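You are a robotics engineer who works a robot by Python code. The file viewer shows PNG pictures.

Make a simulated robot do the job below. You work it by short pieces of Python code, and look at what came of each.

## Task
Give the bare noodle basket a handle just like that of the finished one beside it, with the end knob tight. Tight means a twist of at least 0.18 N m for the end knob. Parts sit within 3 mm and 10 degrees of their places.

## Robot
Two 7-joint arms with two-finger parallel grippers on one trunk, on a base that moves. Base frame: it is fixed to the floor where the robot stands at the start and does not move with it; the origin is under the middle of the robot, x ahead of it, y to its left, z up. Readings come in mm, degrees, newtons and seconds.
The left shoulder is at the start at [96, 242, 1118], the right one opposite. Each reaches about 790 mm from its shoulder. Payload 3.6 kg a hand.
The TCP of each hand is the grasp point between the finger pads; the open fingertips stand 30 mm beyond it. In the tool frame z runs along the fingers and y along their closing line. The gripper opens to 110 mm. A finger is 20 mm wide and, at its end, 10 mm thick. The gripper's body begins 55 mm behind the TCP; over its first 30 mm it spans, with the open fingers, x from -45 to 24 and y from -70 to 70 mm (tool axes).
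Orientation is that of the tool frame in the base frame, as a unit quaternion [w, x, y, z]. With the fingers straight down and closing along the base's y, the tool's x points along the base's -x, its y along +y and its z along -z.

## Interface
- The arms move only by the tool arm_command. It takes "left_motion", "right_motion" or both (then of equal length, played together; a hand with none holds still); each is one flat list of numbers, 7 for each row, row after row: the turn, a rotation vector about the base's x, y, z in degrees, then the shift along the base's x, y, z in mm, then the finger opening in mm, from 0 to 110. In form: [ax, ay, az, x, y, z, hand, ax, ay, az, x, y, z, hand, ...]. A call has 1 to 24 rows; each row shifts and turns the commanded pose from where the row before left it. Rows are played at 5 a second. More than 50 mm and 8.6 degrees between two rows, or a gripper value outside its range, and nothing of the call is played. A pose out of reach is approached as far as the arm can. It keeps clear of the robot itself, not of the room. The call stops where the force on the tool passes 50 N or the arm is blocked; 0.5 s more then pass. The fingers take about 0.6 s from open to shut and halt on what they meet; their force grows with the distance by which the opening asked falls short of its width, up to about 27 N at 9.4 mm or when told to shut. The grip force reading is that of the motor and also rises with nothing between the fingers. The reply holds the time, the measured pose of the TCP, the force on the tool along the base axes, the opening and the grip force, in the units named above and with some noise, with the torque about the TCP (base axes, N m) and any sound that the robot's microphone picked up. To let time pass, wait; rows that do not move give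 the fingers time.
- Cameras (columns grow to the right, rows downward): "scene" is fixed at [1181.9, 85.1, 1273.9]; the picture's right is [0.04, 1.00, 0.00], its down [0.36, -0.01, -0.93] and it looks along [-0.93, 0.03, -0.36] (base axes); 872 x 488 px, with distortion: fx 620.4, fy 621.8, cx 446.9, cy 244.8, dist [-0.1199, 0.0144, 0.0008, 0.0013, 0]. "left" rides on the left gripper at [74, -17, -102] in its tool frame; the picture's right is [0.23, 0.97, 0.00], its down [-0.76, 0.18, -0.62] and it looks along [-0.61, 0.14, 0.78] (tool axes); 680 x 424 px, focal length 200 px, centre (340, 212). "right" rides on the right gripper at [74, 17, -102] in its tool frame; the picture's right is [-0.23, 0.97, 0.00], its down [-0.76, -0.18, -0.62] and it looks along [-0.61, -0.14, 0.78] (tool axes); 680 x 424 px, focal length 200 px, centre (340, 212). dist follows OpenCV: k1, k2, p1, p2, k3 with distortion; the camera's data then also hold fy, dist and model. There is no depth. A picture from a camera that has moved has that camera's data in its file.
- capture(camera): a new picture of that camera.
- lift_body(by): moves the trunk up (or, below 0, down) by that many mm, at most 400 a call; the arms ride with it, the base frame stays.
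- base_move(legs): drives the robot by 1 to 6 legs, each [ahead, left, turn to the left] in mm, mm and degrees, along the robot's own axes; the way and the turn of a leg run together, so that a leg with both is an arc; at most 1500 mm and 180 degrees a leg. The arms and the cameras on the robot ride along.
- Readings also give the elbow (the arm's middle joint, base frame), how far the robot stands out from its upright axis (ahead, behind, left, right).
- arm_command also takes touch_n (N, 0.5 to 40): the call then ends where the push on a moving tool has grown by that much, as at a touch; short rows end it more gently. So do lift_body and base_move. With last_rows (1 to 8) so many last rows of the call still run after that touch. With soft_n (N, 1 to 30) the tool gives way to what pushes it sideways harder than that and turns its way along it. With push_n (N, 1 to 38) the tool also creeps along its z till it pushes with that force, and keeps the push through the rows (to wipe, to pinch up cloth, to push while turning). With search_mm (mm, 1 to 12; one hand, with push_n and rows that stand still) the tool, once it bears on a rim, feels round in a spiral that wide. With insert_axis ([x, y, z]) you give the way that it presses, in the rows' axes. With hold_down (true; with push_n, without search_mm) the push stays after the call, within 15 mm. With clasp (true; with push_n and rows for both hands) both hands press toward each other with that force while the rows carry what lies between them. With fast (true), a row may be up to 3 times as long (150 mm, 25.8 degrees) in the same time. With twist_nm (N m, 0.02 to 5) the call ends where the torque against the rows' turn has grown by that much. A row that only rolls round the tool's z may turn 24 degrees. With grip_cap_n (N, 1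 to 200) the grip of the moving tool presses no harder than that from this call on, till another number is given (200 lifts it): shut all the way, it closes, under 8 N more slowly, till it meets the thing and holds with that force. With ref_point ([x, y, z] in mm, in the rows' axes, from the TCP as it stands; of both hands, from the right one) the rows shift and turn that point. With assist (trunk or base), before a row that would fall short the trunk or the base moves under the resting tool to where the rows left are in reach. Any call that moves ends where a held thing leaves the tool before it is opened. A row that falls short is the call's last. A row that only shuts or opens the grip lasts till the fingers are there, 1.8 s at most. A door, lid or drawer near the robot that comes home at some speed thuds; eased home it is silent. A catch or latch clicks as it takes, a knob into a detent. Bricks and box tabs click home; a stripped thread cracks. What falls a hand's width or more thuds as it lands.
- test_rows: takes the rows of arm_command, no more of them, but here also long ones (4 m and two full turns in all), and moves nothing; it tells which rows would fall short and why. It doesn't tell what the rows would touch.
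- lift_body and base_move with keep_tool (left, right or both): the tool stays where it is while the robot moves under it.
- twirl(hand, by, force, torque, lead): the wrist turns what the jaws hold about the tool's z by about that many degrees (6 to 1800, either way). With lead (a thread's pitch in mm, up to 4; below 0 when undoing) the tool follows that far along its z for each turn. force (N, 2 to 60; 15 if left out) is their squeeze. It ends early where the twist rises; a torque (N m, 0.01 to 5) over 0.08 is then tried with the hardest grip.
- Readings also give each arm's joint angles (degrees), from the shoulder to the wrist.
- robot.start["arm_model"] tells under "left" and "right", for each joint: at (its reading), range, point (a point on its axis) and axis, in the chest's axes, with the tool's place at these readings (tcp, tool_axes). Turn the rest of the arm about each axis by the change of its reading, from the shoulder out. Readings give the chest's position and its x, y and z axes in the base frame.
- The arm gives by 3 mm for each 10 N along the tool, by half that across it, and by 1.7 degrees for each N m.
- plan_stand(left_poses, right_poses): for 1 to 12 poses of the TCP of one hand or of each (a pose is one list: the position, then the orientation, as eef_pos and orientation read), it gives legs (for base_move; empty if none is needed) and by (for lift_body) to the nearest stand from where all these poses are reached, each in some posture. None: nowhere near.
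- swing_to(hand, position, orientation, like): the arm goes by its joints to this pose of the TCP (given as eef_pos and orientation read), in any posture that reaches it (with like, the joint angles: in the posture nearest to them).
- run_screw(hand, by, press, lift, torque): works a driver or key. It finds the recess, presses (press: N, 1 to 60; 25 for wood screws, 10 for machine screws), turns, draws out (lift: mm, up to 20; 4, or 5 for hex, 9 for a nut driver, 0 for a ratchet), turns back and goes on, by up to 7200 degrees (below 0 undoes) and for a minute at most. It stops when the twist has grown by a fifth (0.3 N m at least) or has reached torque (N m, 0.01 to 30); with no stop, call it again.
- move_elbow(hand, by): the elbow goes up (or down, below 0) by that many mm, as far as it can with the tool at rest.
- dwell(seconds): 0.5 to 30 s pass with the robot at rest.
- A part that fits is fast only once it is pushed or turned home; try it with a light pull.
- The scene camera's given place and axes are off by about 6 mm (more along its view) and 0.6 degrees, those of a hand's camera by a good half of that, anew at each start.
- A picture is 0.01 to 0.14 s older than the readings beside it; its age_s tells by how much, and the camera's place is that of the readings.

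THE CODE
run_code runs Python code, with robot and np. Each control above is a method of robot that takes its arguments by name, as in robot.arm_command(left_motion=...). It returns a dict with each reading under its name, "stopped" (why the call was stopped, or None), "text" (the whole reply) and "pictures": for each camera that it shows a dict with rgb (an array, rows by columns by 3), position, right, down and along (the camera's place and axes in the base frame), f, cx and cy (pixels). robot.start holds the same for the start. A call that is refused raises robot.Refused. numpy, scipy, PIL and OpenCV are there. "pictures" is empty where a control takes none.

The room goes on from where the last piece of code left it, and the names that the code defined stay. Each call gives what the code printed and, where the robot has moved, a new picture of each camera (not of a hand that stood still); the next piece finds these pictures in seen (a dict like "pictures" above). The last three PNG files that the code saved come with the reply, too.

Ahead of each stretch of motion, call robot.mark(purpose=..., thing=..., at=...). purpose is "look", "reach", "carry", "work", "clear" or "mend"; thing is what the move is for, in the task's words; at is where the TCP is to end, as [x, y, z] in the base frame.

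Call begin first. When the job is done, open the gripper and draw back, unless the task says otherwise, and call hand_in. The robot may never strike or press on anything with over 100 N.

Request:
begin()

```text
The code runs in /workdir/runs/start0.
time_s: 0.0
left_eef_pos: [407.8, 262.7, 1104.2]
left_orientation: [0.0, 0.0, 1.0, 0.0]
left_contact_force: [0.0, -0.3, -0.5]
left_moment: [0.0, 0.0, 0.01]
left_opening: 109.8
left_grasp_force: 0.1
left_joint angles: [134.1, 59.2, -92.7, 118.3, 163.8, -130.4, 109.2]
left_elbow: [252.8, 494.2, 1213.6]
right_eef_pos: [338.5, -80.5, 1201.6]
right_orientation: [-0.001, 0.001, 1.0, 0.0]
right_contact_force: [0.4, -0.5, 0.7]
right_moment: [0.0, 0.04, 0.0]
right_opening: 109.8
right_grasp_force: 0.0
right_joint angles: [142.0, 26.7, -79.6, 107.9, -92.9, 129.4, -136.7]
right_elbow: [318.8, -357.0, 1309.3]
trunk travel left (down, up): [-235.0, 528.0]
robot x, y, heading: [0.1, -1.5, -0.1]
stands out: [463.0, 287.0, 560.0, 418.0]
chest position: [77.6, 0.3, 1121.9]
chest axes: [[0.9772, 0.0, -0.2124], [0.0, 1.0, -0.0001], [0.2124, 0.0001, 0.9772]]
at 0 s; pictures: scene, right, left
```

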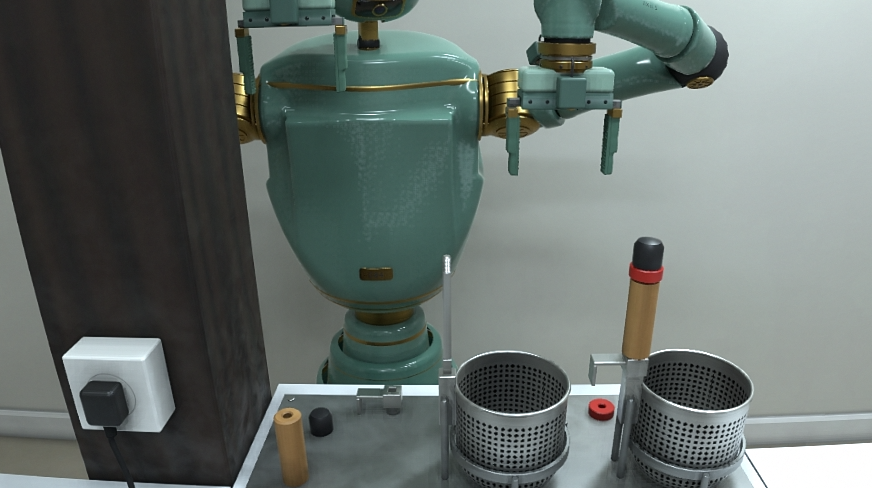

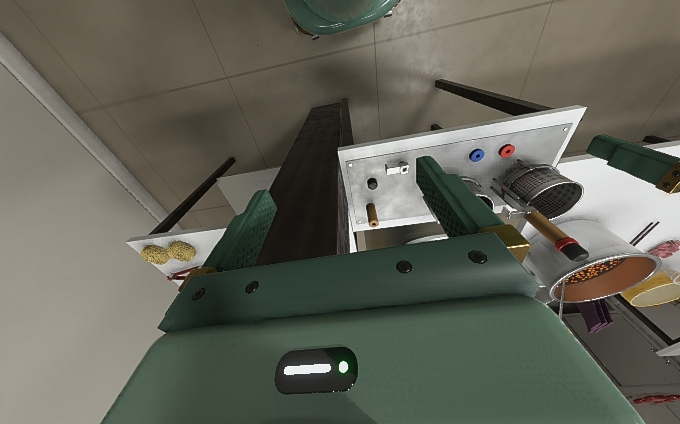

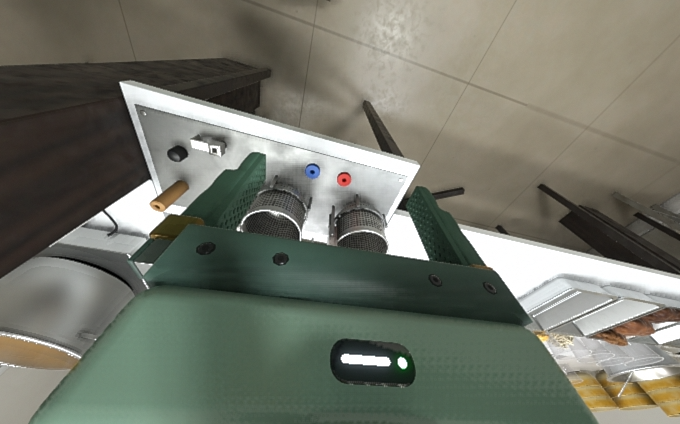

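```python
from PIL import Image
import cv2, os
st=robot.start
print(st.keys())
P=st['pictures']
for k,v in P.items():
    print(k,{a:(b if a!='rgb' else b.shape) for a,b in v.items()})
print(st['arm_model'])
def crop(p,box,s,name):
    im=Image.fromarray(np.asarray(p['rgb']).astype(np.uint8)).crop(box)
    im=im.resize((im.width*s,im.height*s),Image.BICUBIC); im.save(name)
crop(P['scene'],(250,220,560,488),4,'a.png')
crop(P['scene'],(540,220,800,488),4,'b.png')
crop(P['right'],(330,100,620,290),4,'c.png')
print(os.getcwd())
```

```text
dict_keys(['stopped', 'text', 'time_s', 'left_eef_pos', 'left_orientation', 'left_contact_force', 'left_moment', 'left_opening', 'left_grasp_force', 'left_joint angles', 'left_elbow', 'right_eef_pos', 'right_orientation', 'right_contact_force', 'right_moment', 'right_opening', 'right_grasp_force', 'right_joint angles', 'right_elbow', 'trunk travel left (down, up)', 'robot x, y, heading', 'stands out', 'chest position', 'chest axes', 'pictures', 'arm_model'])
scene {'position': array([1181.9,   85.1, 1273.9]), 'right': array([0.037 , 0.9993, 0.    ]), 'down': array([ 0.3555, -0.0132, -0.9346]), 'along': array([-0.934 ,  0.0346, -0.3557]), 'f': 620.4, 'cx': 446.9, 'cy': 244.8, 'fy': 621.8, 'dist': array([-0.1199,  0.0144,  0.0008,  0.0013,  0.    ]), 'model': 'radial', 'age_s': 0.077, 'rgb': (488, 872, 3)}
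right {'position': array([ 265.4,  -63.2, 1303.7]), 'right': array([ 2.260e-01,  9.741e-01, -7.000e-04]), 'down': array([ 0.7623, -0.1764,  0.6228]), 'along': array([ 0.6065, -0.1412, -0.7824]), 'f': 200.2, 'cx': 340.0, 'cy': 212.0, 'age_s': 0.055, 'rgb': (424, 680, 3)}
left {'position': array([ 334.5,  245.3, 1205.7]), 'right': array([-0.2277,  0.9738, -0.0016]), 'down': array([0.7625, 0.1792, 0.6217]), 'along': array([ 0.6055,  0.1404, -0.7833]), 'f': 200.2, 'cx': 340.0, 'cy': 212.0, 'age_s': 0.024, 'rgb': (424, 680, 3)}
{'left': {'at': [134.11, 59.22, -92.68, 118.3, 163.76, -130.37, 109.21], 'range': [[-66.0, 170.0], [-23.0, 147.0], [-147.0, 147.0], [2.0, 144.0], [-164.0, 164.0], [-164.0, 164.0], [-172.0, 172.0]], 'point': [[19.3, 173.6, 0.2], [19.3, 241.6, 0.2], [53.7, 322.0, 33.6], [152.8, 494.8, 127.9], [207.8, 430.7, 175.0], [285.5, 262.8, 239.2], [297.2, 262.8, 185.5]], 'axis': [[0.0, -1.0, -0.0001], [-0.6965, -0.0001, 0.7176], [-0.3672, -0.8591, -0.3565], [0.6669, 0.024, -0.7448], [-0.3968, 0.8574, -0.3277], [-0.9056, 0.2844, 0.3145], [-0.2129, 0.0003, 0.9771]], 'slides': [False, False, False, False, False, False, False], 'tcp': [325.9, 262.8, 53.5], 'tool_axes': [[-0.9771, -0.0008, -0.2129], [-0.0008, 1.0, -0.0005], [0.2129, -0.0003, -0.9771]]}, 'right': {'at': [141.96, 26.69, -79.57, 107.9, -92.89, 129.37, -136.74], 'range': [[-66.0, 170.0], [-23.0, 147.0], [-147.0, 147.0], [2.0, 144.0], [-164.0, 164.0], [-164.0, 164.0], [-172.0, 172.0]], 'point': [[19.4, -173.8, 0.2], [19.4, -241.8, 0.1], [70.8, -283.9, 66.0], [194.8, -356.4, 233.2], [207.0, -271.2, 277.2], [198.0, -80.4, 320.5], [209.6, -80.4, 266.7]], 'axis': [[0.0, -1.0, -0.0001], [0.7879, 0.0001, -0.6158], [0.5502, -0.4493, 0.7039], [-0.825, -0.1618, 0.5415], [-0.046, 0.9742, 0.221], [-0.4742, 0.6305, -0.6145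], [0.212, 0.0003, -0.9773]], 'slides': [False, False, False, False, False, False, False], 'tcp': [238.3, -80.3, 134.8], 'tool_axes': [[-0.9773, -0.0004, -0.212], [-0.0005, 1.0, 0.0002], [0.212, 0.0003, -0.9773]]}}
/workdir/runs/start0
at 0 s; pictures: a.png, b.png, c.png
```

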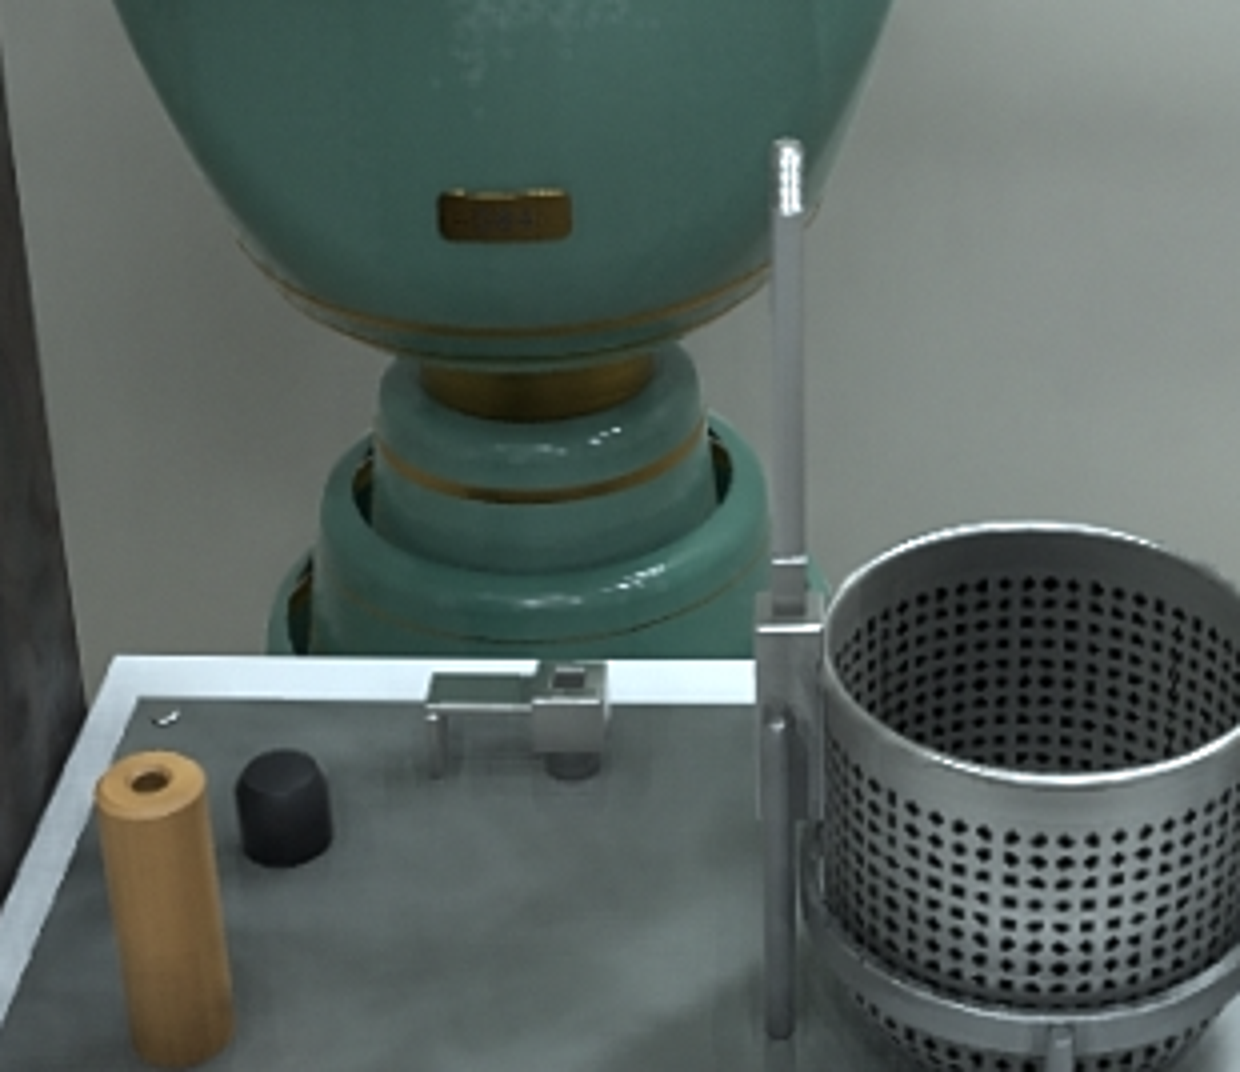

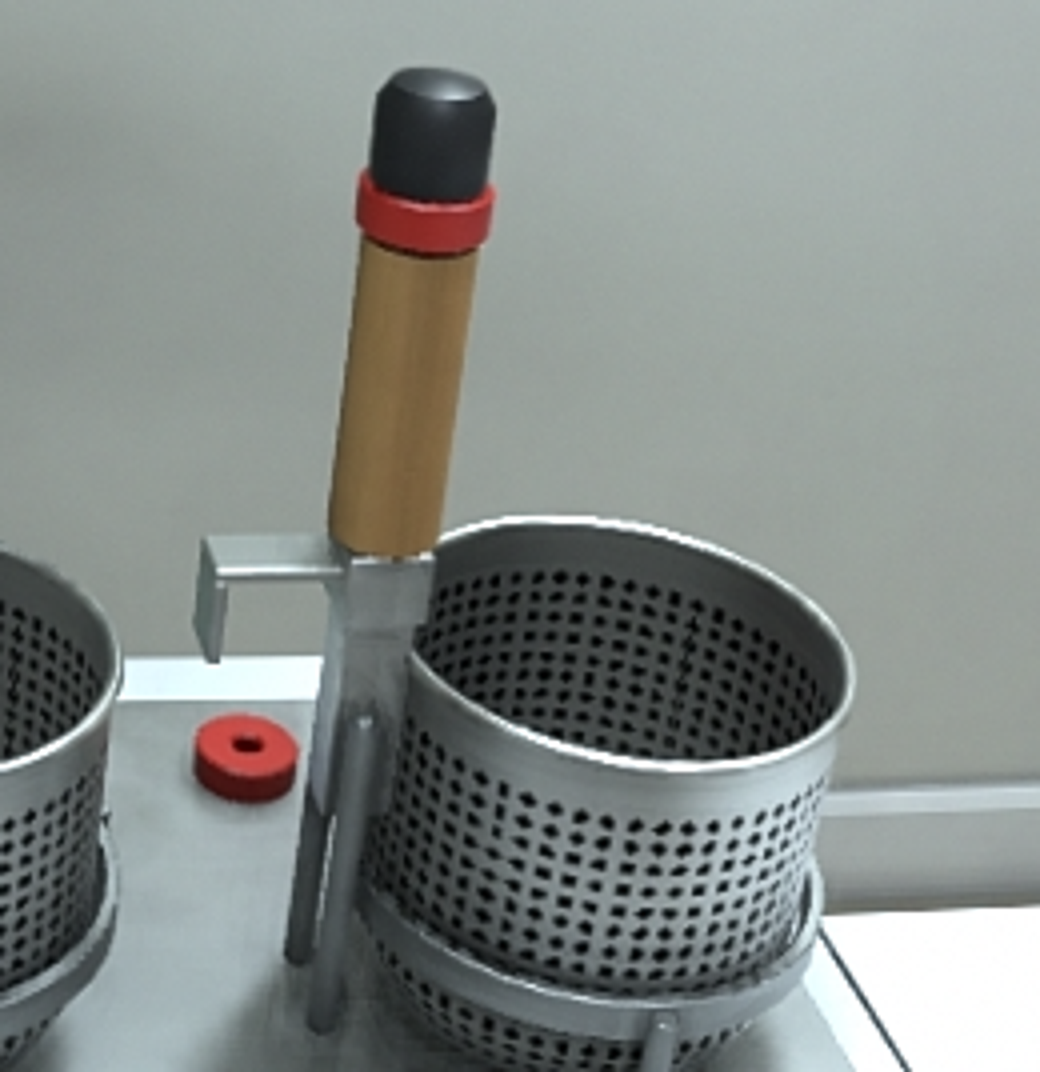

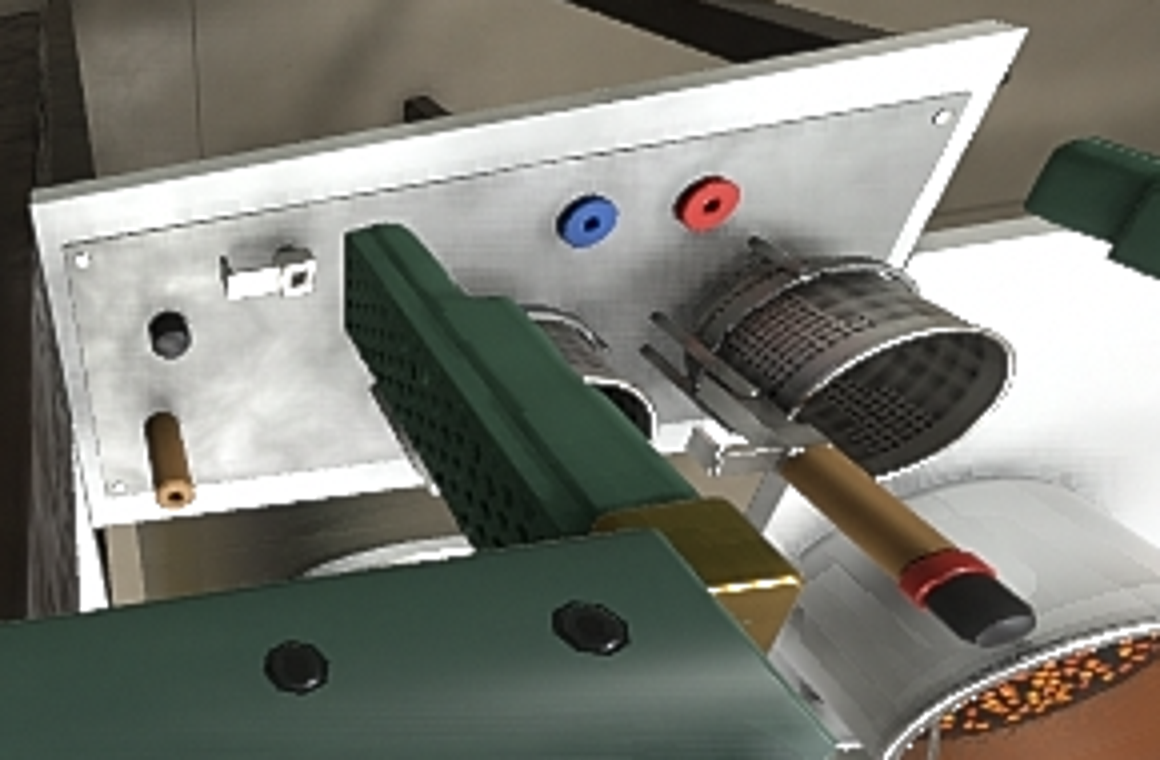

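```python
def cap(cam,n=6):
    ims=[];p=None
    for i in range(n):
        r=robot.capture(camera=cam); p=dict(r['pictures'][cam]); ims.append(np.asarray(p['rgb']).astype(float))
    p['rgb']=np.mean(ims,0); return p
S0=cap('scene',8); R0=cap('right',6); L0=cap('left',6)
from PIL import ImageDraw
def crop(p,box,s,name,grid=10,pts=None,gain=1.0,gamma=1.0):
    a=np.clip((np.asarray(p['rgb']).astype(float)/255*gain),0,1)**gamma*255
    im=Image.fromarray(a.astype(np.uint8)).crop(box)
    im=im.resize((im.width*s,im.height*s),Image.BICUBIC)
    d=ImageDraw.Draw(im)
    if grid:
        for x in range((box[0]//grid+1)*grid,box[2],grid):
            X=(x-box[0]+.5)*s; d.line([(X,0),(X,8)],fill=(255,255,0)); d.text((X+2,8),str(x),fill=(255,255,0))
        for y in range((box[1]//grid+1)*grid,box[3],grid):
            Y=(y-box[1]+.5)*s; d.line([(0,Y),(8,Y)],fill=(255,255,0)); d.text((10,Y-5),str(y),fill=(255,255,0))
    if pts is not None:
        for q in pts:
            X=(q[0]-box[0]+.5)*s;Y=(q[1]-box[1]+.5)*s
            d.ellipse([X-1.5,Y-1.5,X+1.5,Y+1.5],fill=(255,0,255))
    im.save(name)
crop(S0,(265,370,415,488),8,'a.png')
crop(S0,(415,245,495,405),8,'b.png')
crop(L0,(115,75,425,265),4,'c.png')
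```

```text
at 0 s; pictures: a.png, b.png, c.png
```

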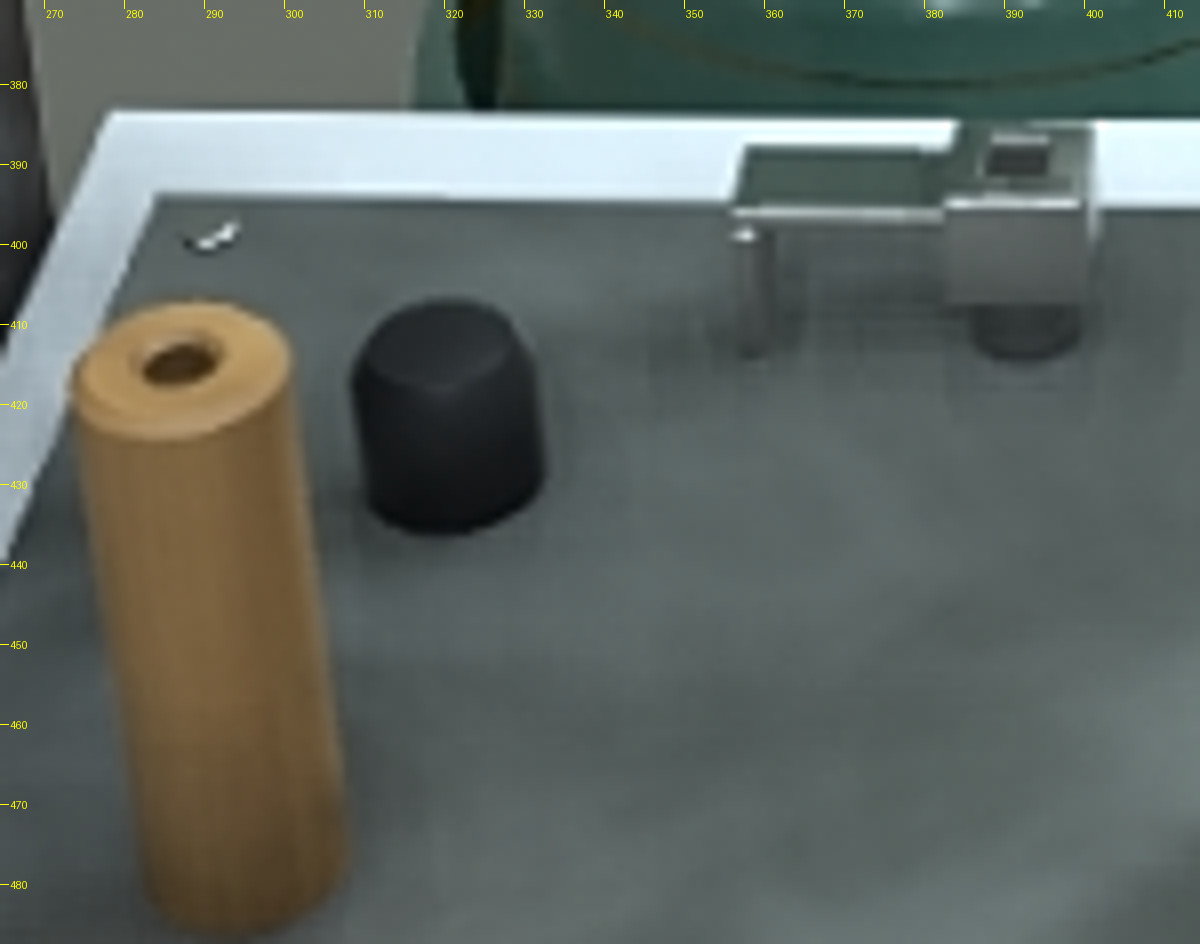

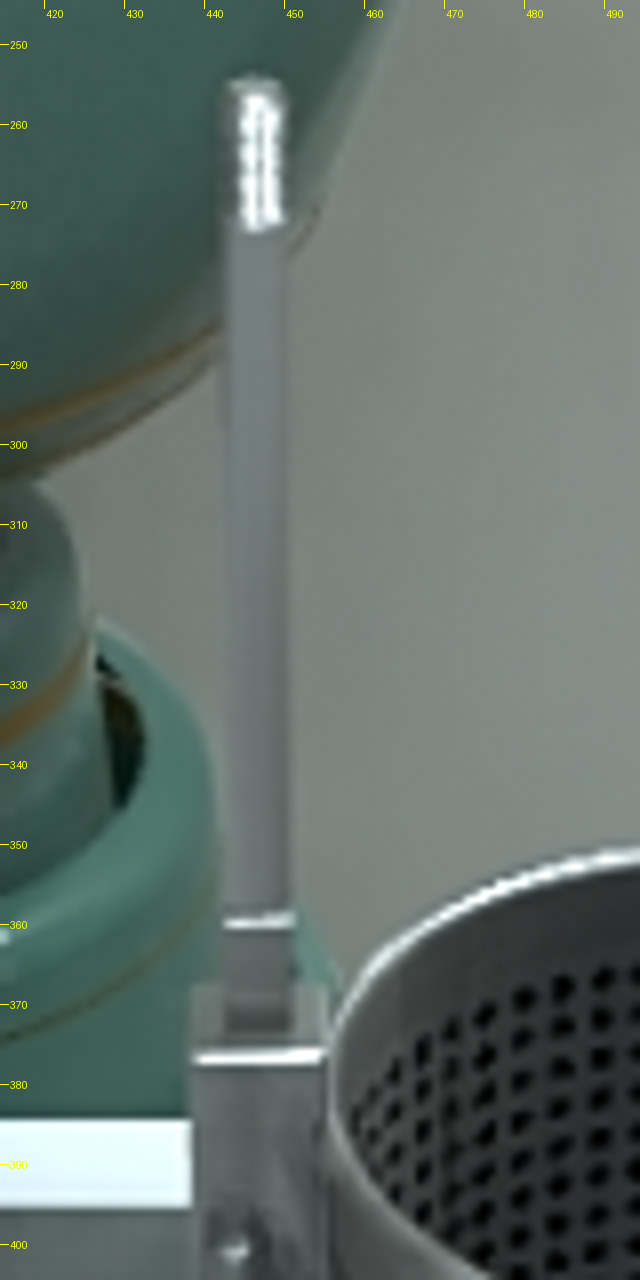

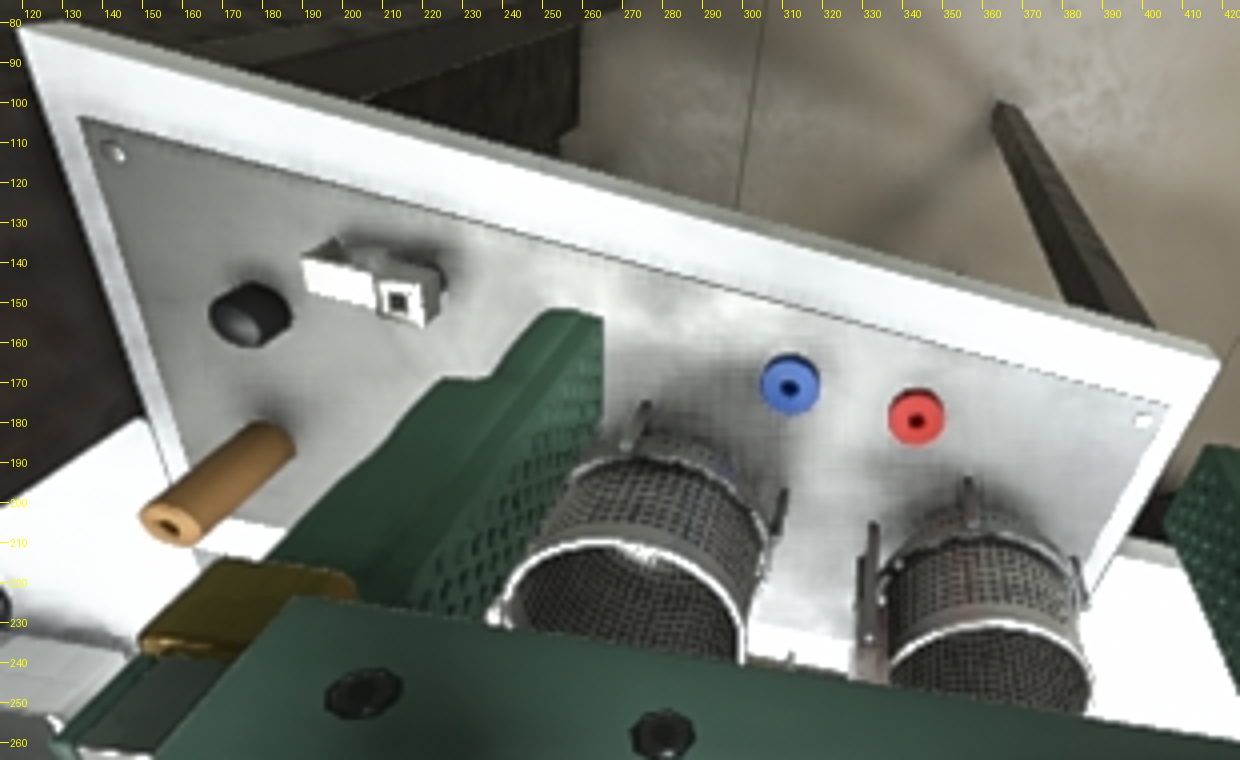

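```python
crop(S0,(575,228,695,428),6,'a.png')
crop(R0,(332,135,442,240),10,'b.png')
crop(R0,(455,100,605,270),7,'c.png')
```

```text
at 0 s; pictures: a.png, b.png, c.png
```

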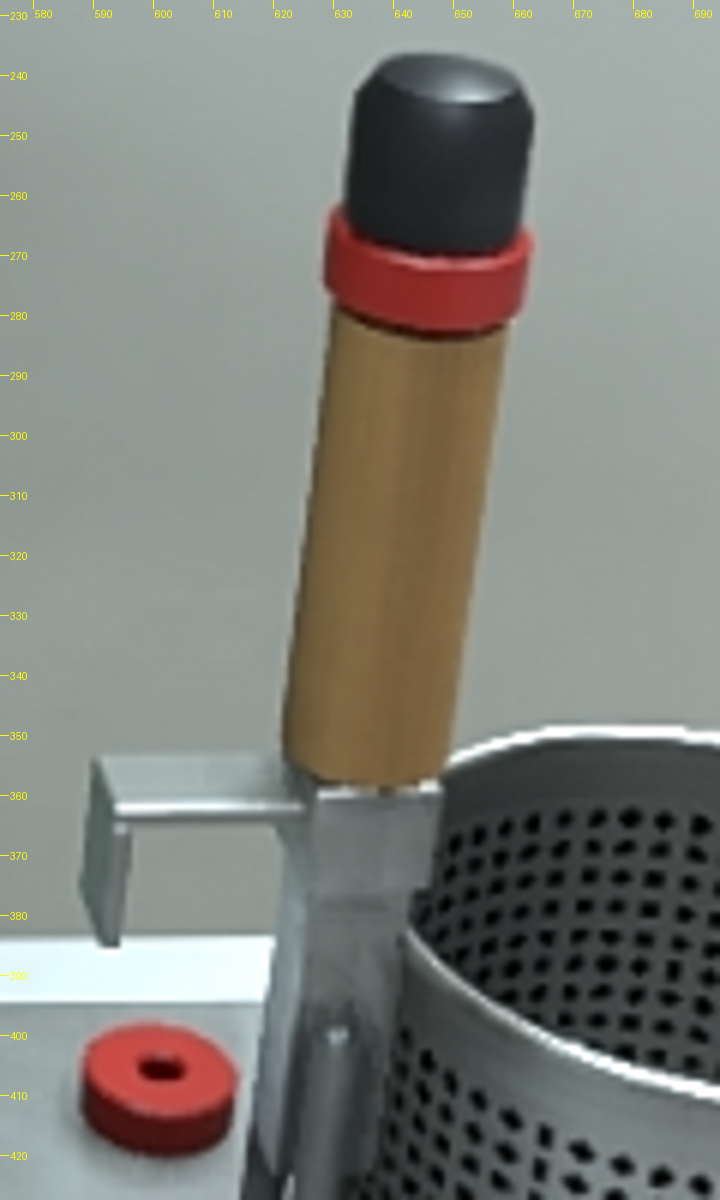

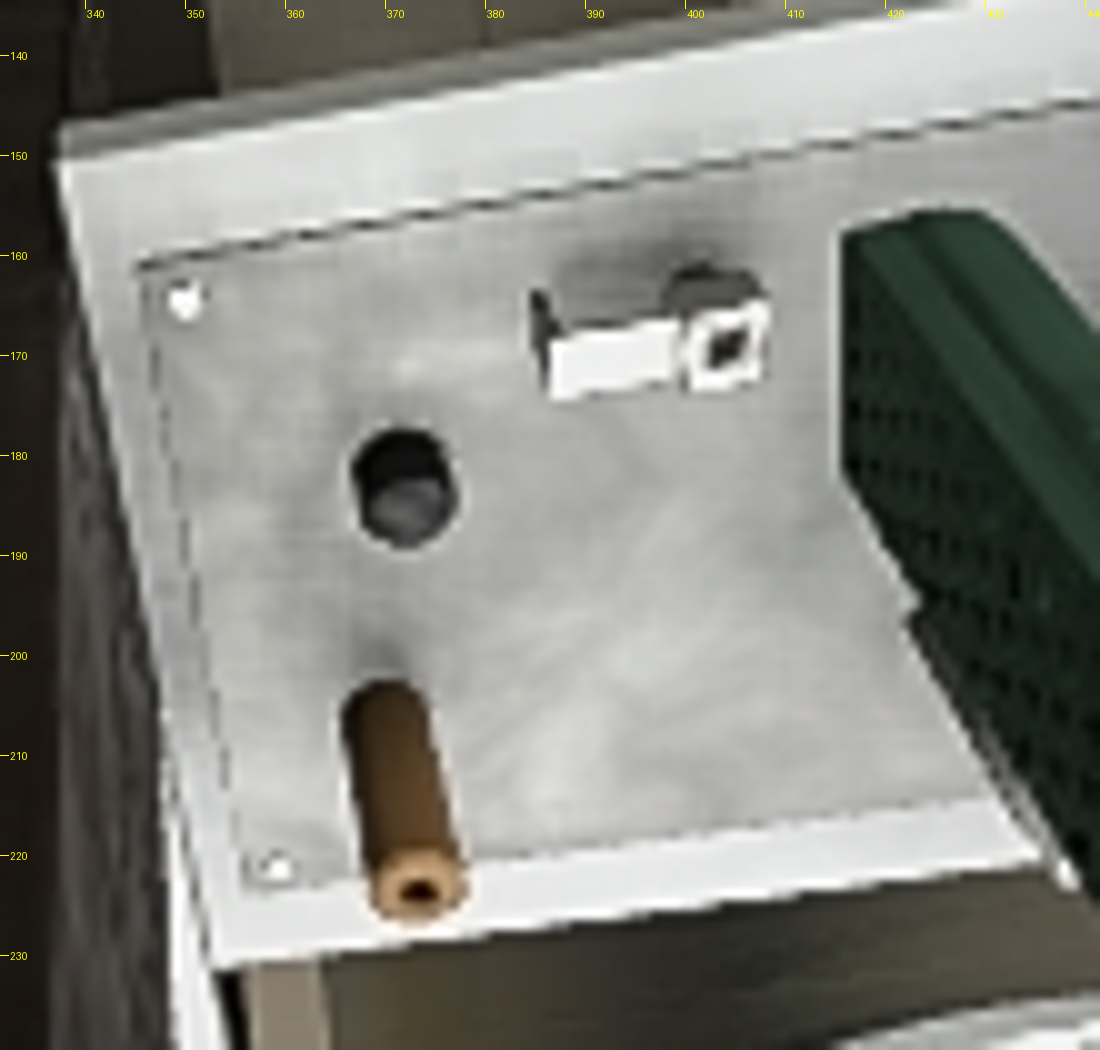

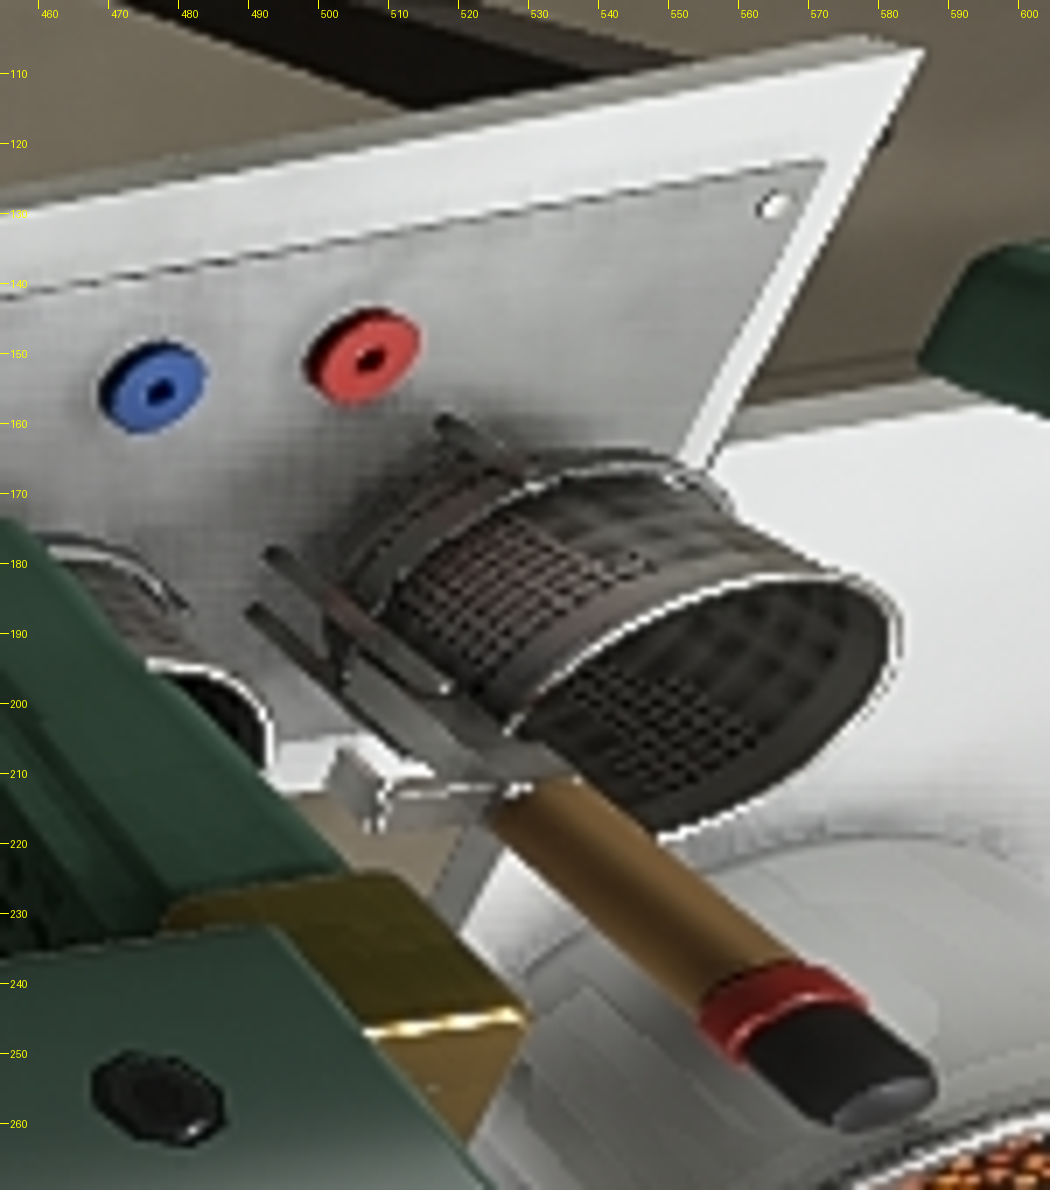

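```python
from scipy.spatial.transform import Rotation as Rot
from scipy.optimize import least_squares
def camR(p):
    M=np.array([p['right'],p['down'],p['along']],float).T
    u,s,vt=np.linalg.svd(M); return u@vt
def proj(p,X):
    X=np.atleast_2d(np.asarray(X,float)); c=(X-p['position'])@camR(p)
    x=c[:,0]/c[:,2]; y=c[:,1]/c[:,2]
    if 'dist' in p:
        k1,k2,p1,p2,k3=p['dist']; r2=x*x+y*y; f=1+k1*r2+k2*r2**2+k3*r2**3
        x,y=x*f+2*p1*x*y+p2*(r2+2*x*x), y*f+p1*(r2+2*y*y)+2*p2*x*y
    return np.stack([p['f']*x+p['cx'],p.get('fy',p['f'])*y+p['cy']],1)
def ray(p,uv):
    if 'dist' in p:
        K=np.array([[p['f'],0,p['cx']],[0,p['fy'],p['cy']],[0,0,1]])
        x,y=cv2.undistortPoints(np.array([[uv]],float),K,np.array(p['dist'],float))[0,0]
    else: x,y=(uv[0]-p['cx'])/p['f'],(uv[1]-p['cy'])/p['f']
    d=camR(p)@np.array([x,y,1]); return np.array(p['position'],float),d/np.linalg.norm(d)
def tri(obs):
    A=np.zeros((3,3));b=np.zeros(3)
    for p,uv in obs:
        o,d=ray(p,uv);M=np.eye(3)-np.outer(d,d);A+=M;b+=M@o
    X=np.linalg.solve(A,b)
    return X,[np.round(proj(p,X)[0]-uv,1) for p,uv in obs]
def onz(p,uv,z):
    o,d=ray(p,uv);return o+d*(z-o[2])/d[2]
def onx(p,uv,x):
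    o,d=ray(p,uv);return o+d*(x-o[0])/d[0]
np.set_printoptions(precision=2,suppress=True,linewidth=160)
F={
'tabcorner':[(S0,(278,383.3)),(R0,(336.7,150.6)),(L0,(119.2,81.7))],
'platecorner':[(S0,(283.8,393.8)),(R0,(345.2,161.3)),(L0,(134.3,103.6))],
'screw1':[(S0,(291,399.2)),(R0,(350,164.5)),(L0,(142.8,112.3))],
'griptop':[(S0,(287.1,414.7)),(R0,(373.3,223.3)),(L0,(156.8,205.6))],
'hookhole':[(S0,(391.6,389.2)),(R0,(404.1,169.2)),(L0,(213.8,149.9))],
'red':[(S0,(601.3,405.4)),(R0,(507.3,150.8)),(L0,(343.6,179.6))],
'blue':[(R0,(477.4,155.4)),(L0,(311.7,171.3))],
'knobtop':[(S0,(319.8,412.2)),(R0,(372.2,185.6)),(L0,(172.8,155.8))],
'finknob':[(S0,(648.5,240.5)),(R0,(580.5,257))],
'screw2':[(R0,(565,128.8)),(L0,(400.2,179.4))],
'tabcorner2':[(R0,(586.6,106.6)),(L0,(419.4,165.5))],
}
for k,o in F.items(): print(k,*tri(o))
```

```text
tabcorner [ 458.03 -117.95  797.51] [array([1.7, 0.7]), array([-0.3,  0.4]), array([-1.3, -0.6])]
platecorner [ 489.21 -102.7   801.61] [array([2.1, 0.7]), array([-0.5,  0.1]), array([-1.2,  0. ])]
screw1 [501.22 -91.7  801.91] [array([1.4, 0.4]), array([-0.4,  0.1]), array([-0.6, -0. ])]
griptop [650.14 -58.31 885.62] [array([2.1, 0.7]), array([-0.4,  0.2]), array([-0.8,  0. ])]
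hookhole [529.55  42.6  834.8 ] [array([1.7, 0.3]), array([-0.4,  0.1]), array([-0.8, -0.1])]
red [546.74 301.79 814.99] [array([0.2, 0.1]), array([ 0.2, -0.4]), array([-0.3,  0.3])]
blue [542.79 230.76 815.01] [array([-0. , -0.3]), array([-0.1,  0.4])]
knobtop [564.8  -42.48 826.89] [array([1.4, 0.5]), array([-0.2,  0.1]), array([-0.8, -0.2])]
finknob [ 645.61  295.57 1070.98] [array([-0.3,  0.4]), array([0.4, 0.1])]
screw2 [524.13 428.91 803.8 ] [array([ 0.2, -0.8]), array([-0.3,  0.8])]
tabcorner2 [482.34 455.8  802.77] [array([ 0.2, -0.5]), array([-0.2,  0.4])]
at 0 s; pictures: none, as the robot has not moved
```

```python
crop(R0,(200,0,460,280),4,'a.png',grid=20,gamma=0.6)
crop(L0,(0,20,300,300),4,'b.png',grid=20,gamma=0.6)
crop(S0,(0,0,400,488),2,'c.png',grid=20,gamma=0.6)
```

```text
at 0 s; pictures: a.png, b.png, c.png
```

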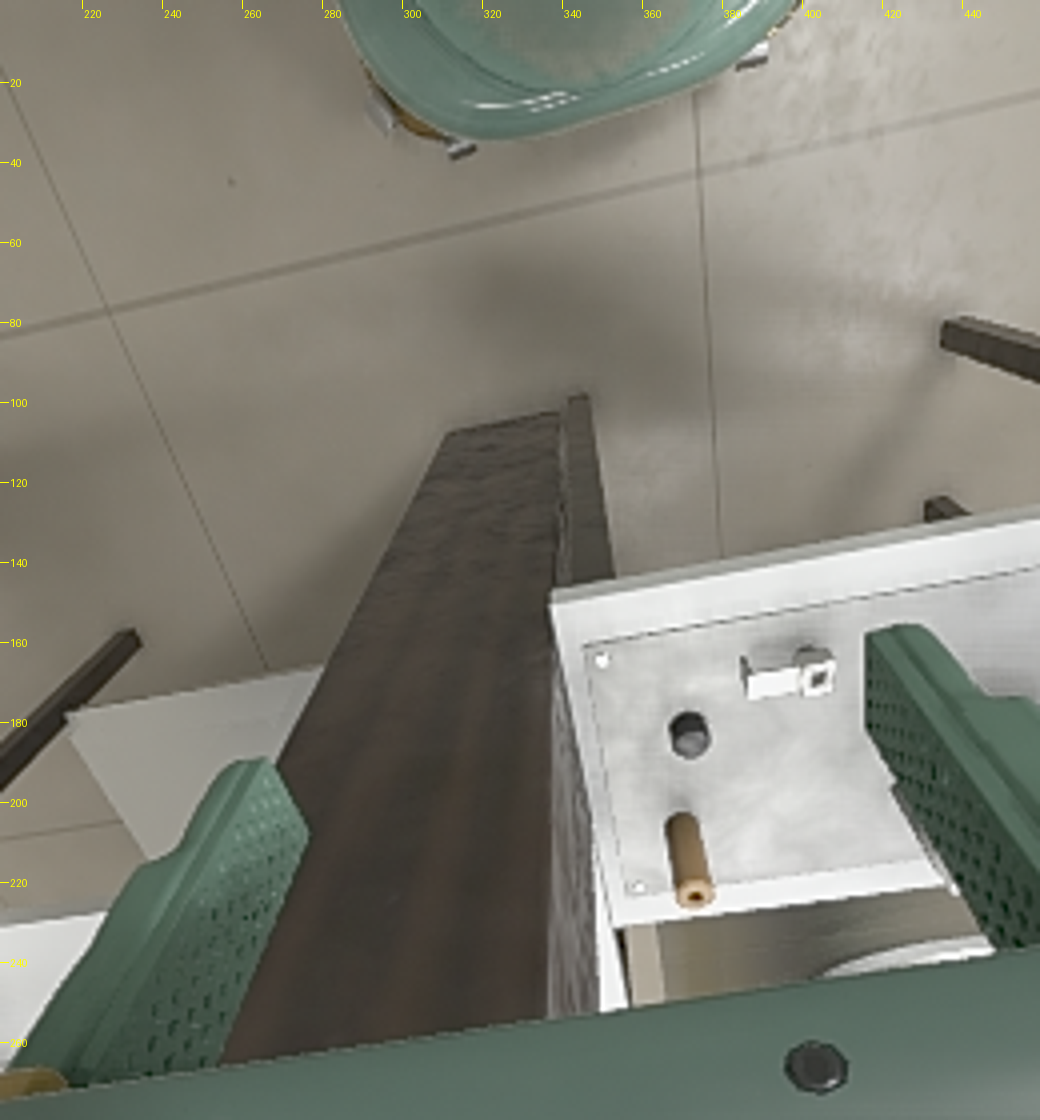

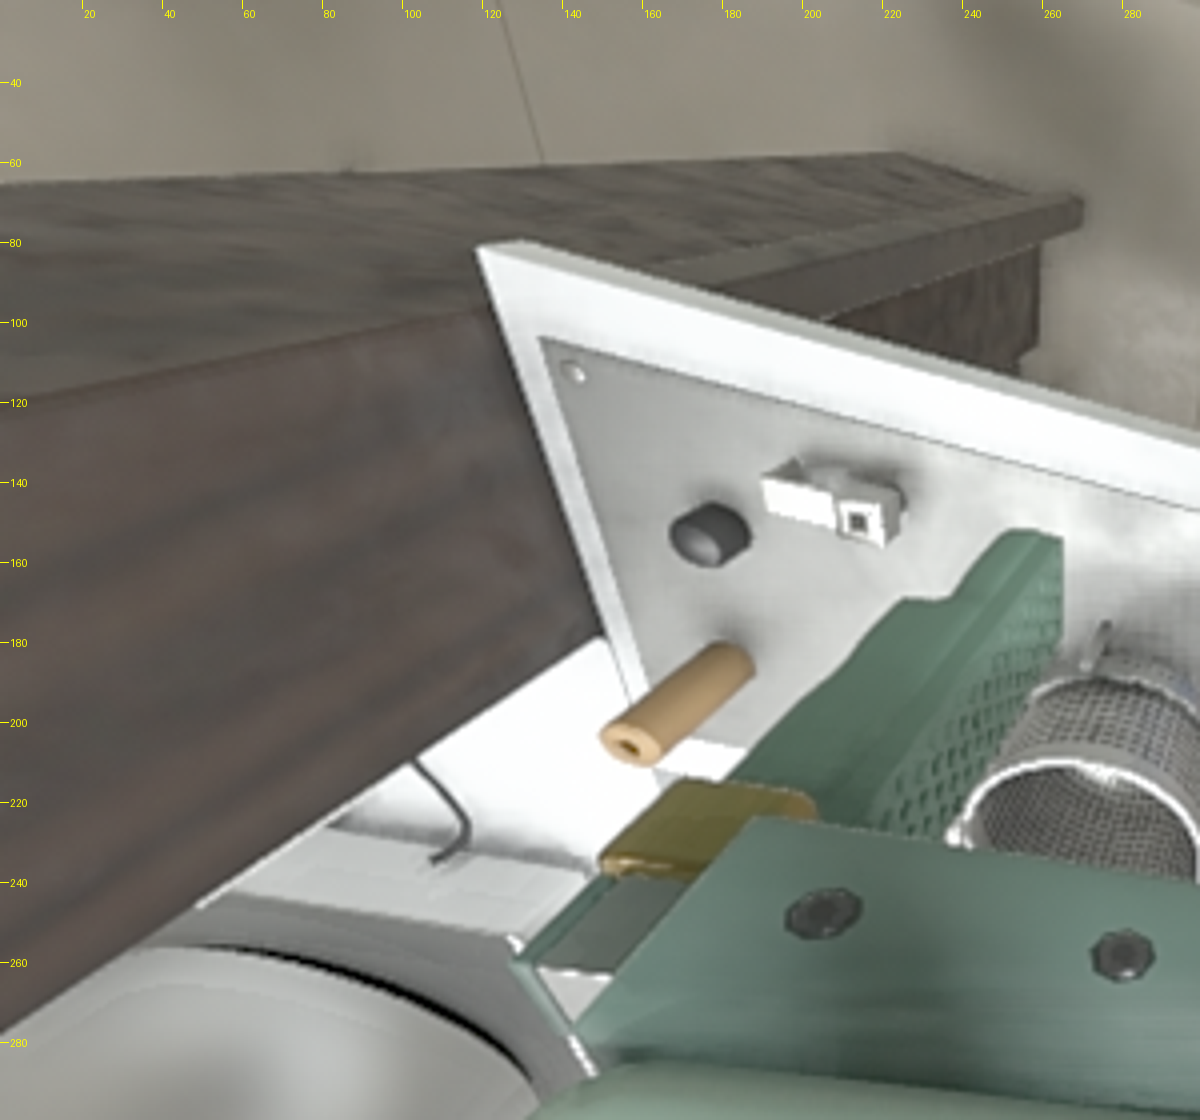

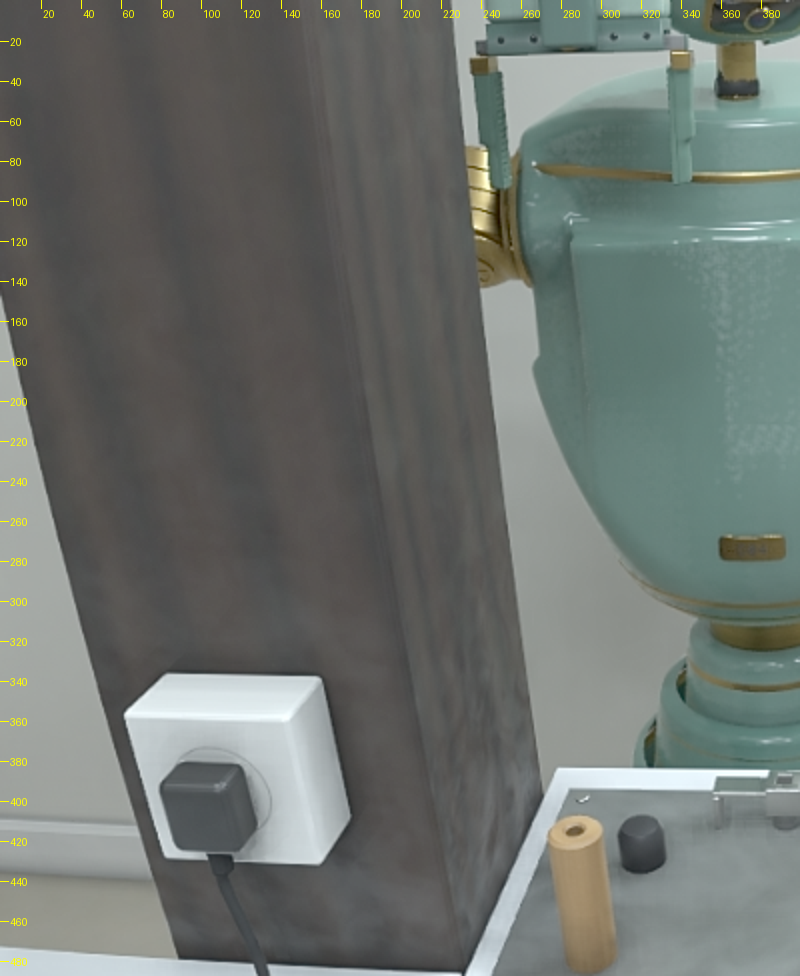

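```python
def vline(obs):
    A=[];b=[]
    for p,uv in obs:
        o,d=ray(p,uv);n=np.array([-d[1],d[0]]);n/=np.linalg.norm(n);A.append(n);b.append(n@o[:2])
    x=np.linalg.lstsq(np.array(A),np.array(b),rcond=None)[0];return x,np.array(A)@x-b
print('near-left',vline([(S0,(271,395)),(S0,(228,10)),(R0,(336.7,240)),(L0,(20,118)),(L0,(110,99))]))
print('far-left',vline([(S0,(232,484)),(S0,(190,250)),(R0,(349,240)),(L0,(40,252)),(L0,(140,184))]))
print('near-right',vline([(R0,(311,108)),(R0,(256,262)),(L0,(10,65)),(L0,(220,57.5))]))
print('base front',onz(R0,(340,32),200),onz(R0,(340,32),100))
print('legs',onz(R0,(344,99),0),onz(R0,(436,82),0))
print('fin rod',vline([(S0,(648.5,240.5)),(S0,(635,352)),(R0,(580.5,257)),(R0,(531,214))]))
for nm,uv in dict(tip=(446.5,255),thr=(446.5,273),neck=(446.6,359.5),sh=(446.8,372)).items(): print(nm,onx(S0,uv,637.6))
for nm,uv in dict(ktop=(648.5,240.5),kL=(632.2,252),kR=(663.2,252),ringL=(628.5,272),ringR=(662.8,273),gL=(626,310),gR=(655.7,310)).items(): print(nm,onx(S0,uv,645.6))
for nm,uv,x in [('kbot',(646,270),658.6),('ringtop',(645,270.6),661.6),('ringbot',(645,282.5),661.6),('gbot',(636,358.8),659.6),('blocktop',(637,359.5),656.6),('blockbot',(635,376),656.6),('legtop',(593.5,362),654.6),('legbot',(592,385),654.6)]: print(nm,onx(S0,uv,x))
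print('hook')
for uv in [(383.8,385),(401,385),(399.5,394.6),(382.6,394.6),(357.5,387.8),(356,395.8),(388.2,386.3),(395.6,386.3),(395,391.6),(387.5,391.6)]: print(uv,onz(S0,uv,834.8))
print(onx(S0,(391,407.3),540.5),onx(S0,(358.5,414),538))
print('rim',onx(S0,(456,382),640),onx(S0,(571,382),642),onz(S0,(512,351),935),onz(S0,(512,415),935))
```

```text
near-left (array([ 484.81, -122.69]), array([-1.26, -1.26, -3.11,  0.3 ,  1.32]))
far-left (array([ 654.95, -130.3 ]), array([ 0.12, -1.02, -1.31, -1.  ,  1.73]))
near-right (array([ 463.23, -249.59]), array([ 17.6 , -14.51,  -1.72,  -1.9 ]))
base front [200.58 -48.93 200.  ] [194.71 -47.64 100.  ]
legs [473.25 -88.74   0.  ] [506.9  420.47   0.  ]
fin rod (array([645.61, 296.2 ]), array([-0.34,  0.34,  0.68, -0.68]))
tip [ 637.6   104.88 1056.31]
thr [ 637.6   104.87 1037.82]
neck [637.6  104.92 942.4 ]
sh [637.6  105.12 927.58]
ktop [ 645.6   295.83 1071.35]
kL [ 645.6   281.14 1059.9 ]
kR [ 645.6   311.83 1059.44]
ringL [ 645.6   279.73 1039.28]
ringR [ 645.6   314.24 1037.58]
gL [645.6  281.69 998.53]
gR [645.6  312.19 997.72]
kbot [ 658.6   291.81 1046.7 ]
ringtop [ 661.6   289.72 1047.41]
ringbot [ 661.6   291.18 1035.21]
gbot [659.6  293.04 951.02]
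blocktop [656.6  295.37 948.31]
blockbot [656.6  295.68 928.9 ]
legtop [654.6  251.45 945.76]
legbot [654.6  252.48 918.54]
hook
(383.8, 385) [519.29  30.31 834.8 ]
(401, 385) [519.89  51.92 834.8 ]
(399.5, 394.6) [540.78  50.71 834.8 ]
(382.6, 394.6) [540.22  29.99 834.8 ]
(357.5, 387.8) [524.71  -2.23 834.8 ]
(356, 395.8) [542.    -2.45 834.8 ]
(388.2, 386.3) [522.34  35.98 834.8 ]
(395.6, 386.3) [522.59  45.25 834.8 ]
(395, 391.6) [534.18  44.95 834.8 ]
(387.5, 391.6) [533.93  35.68 834.8 ]
[540.5   39.59 816.09] [538.    -1.52 804.93]
rim [640.   114.49 916.86] [642.   233.83 914.57] [611.09 175.47 935.  ] [722.75 160.57 935.  ]
at 0 s; pictures: none, as the robot has not moved
```

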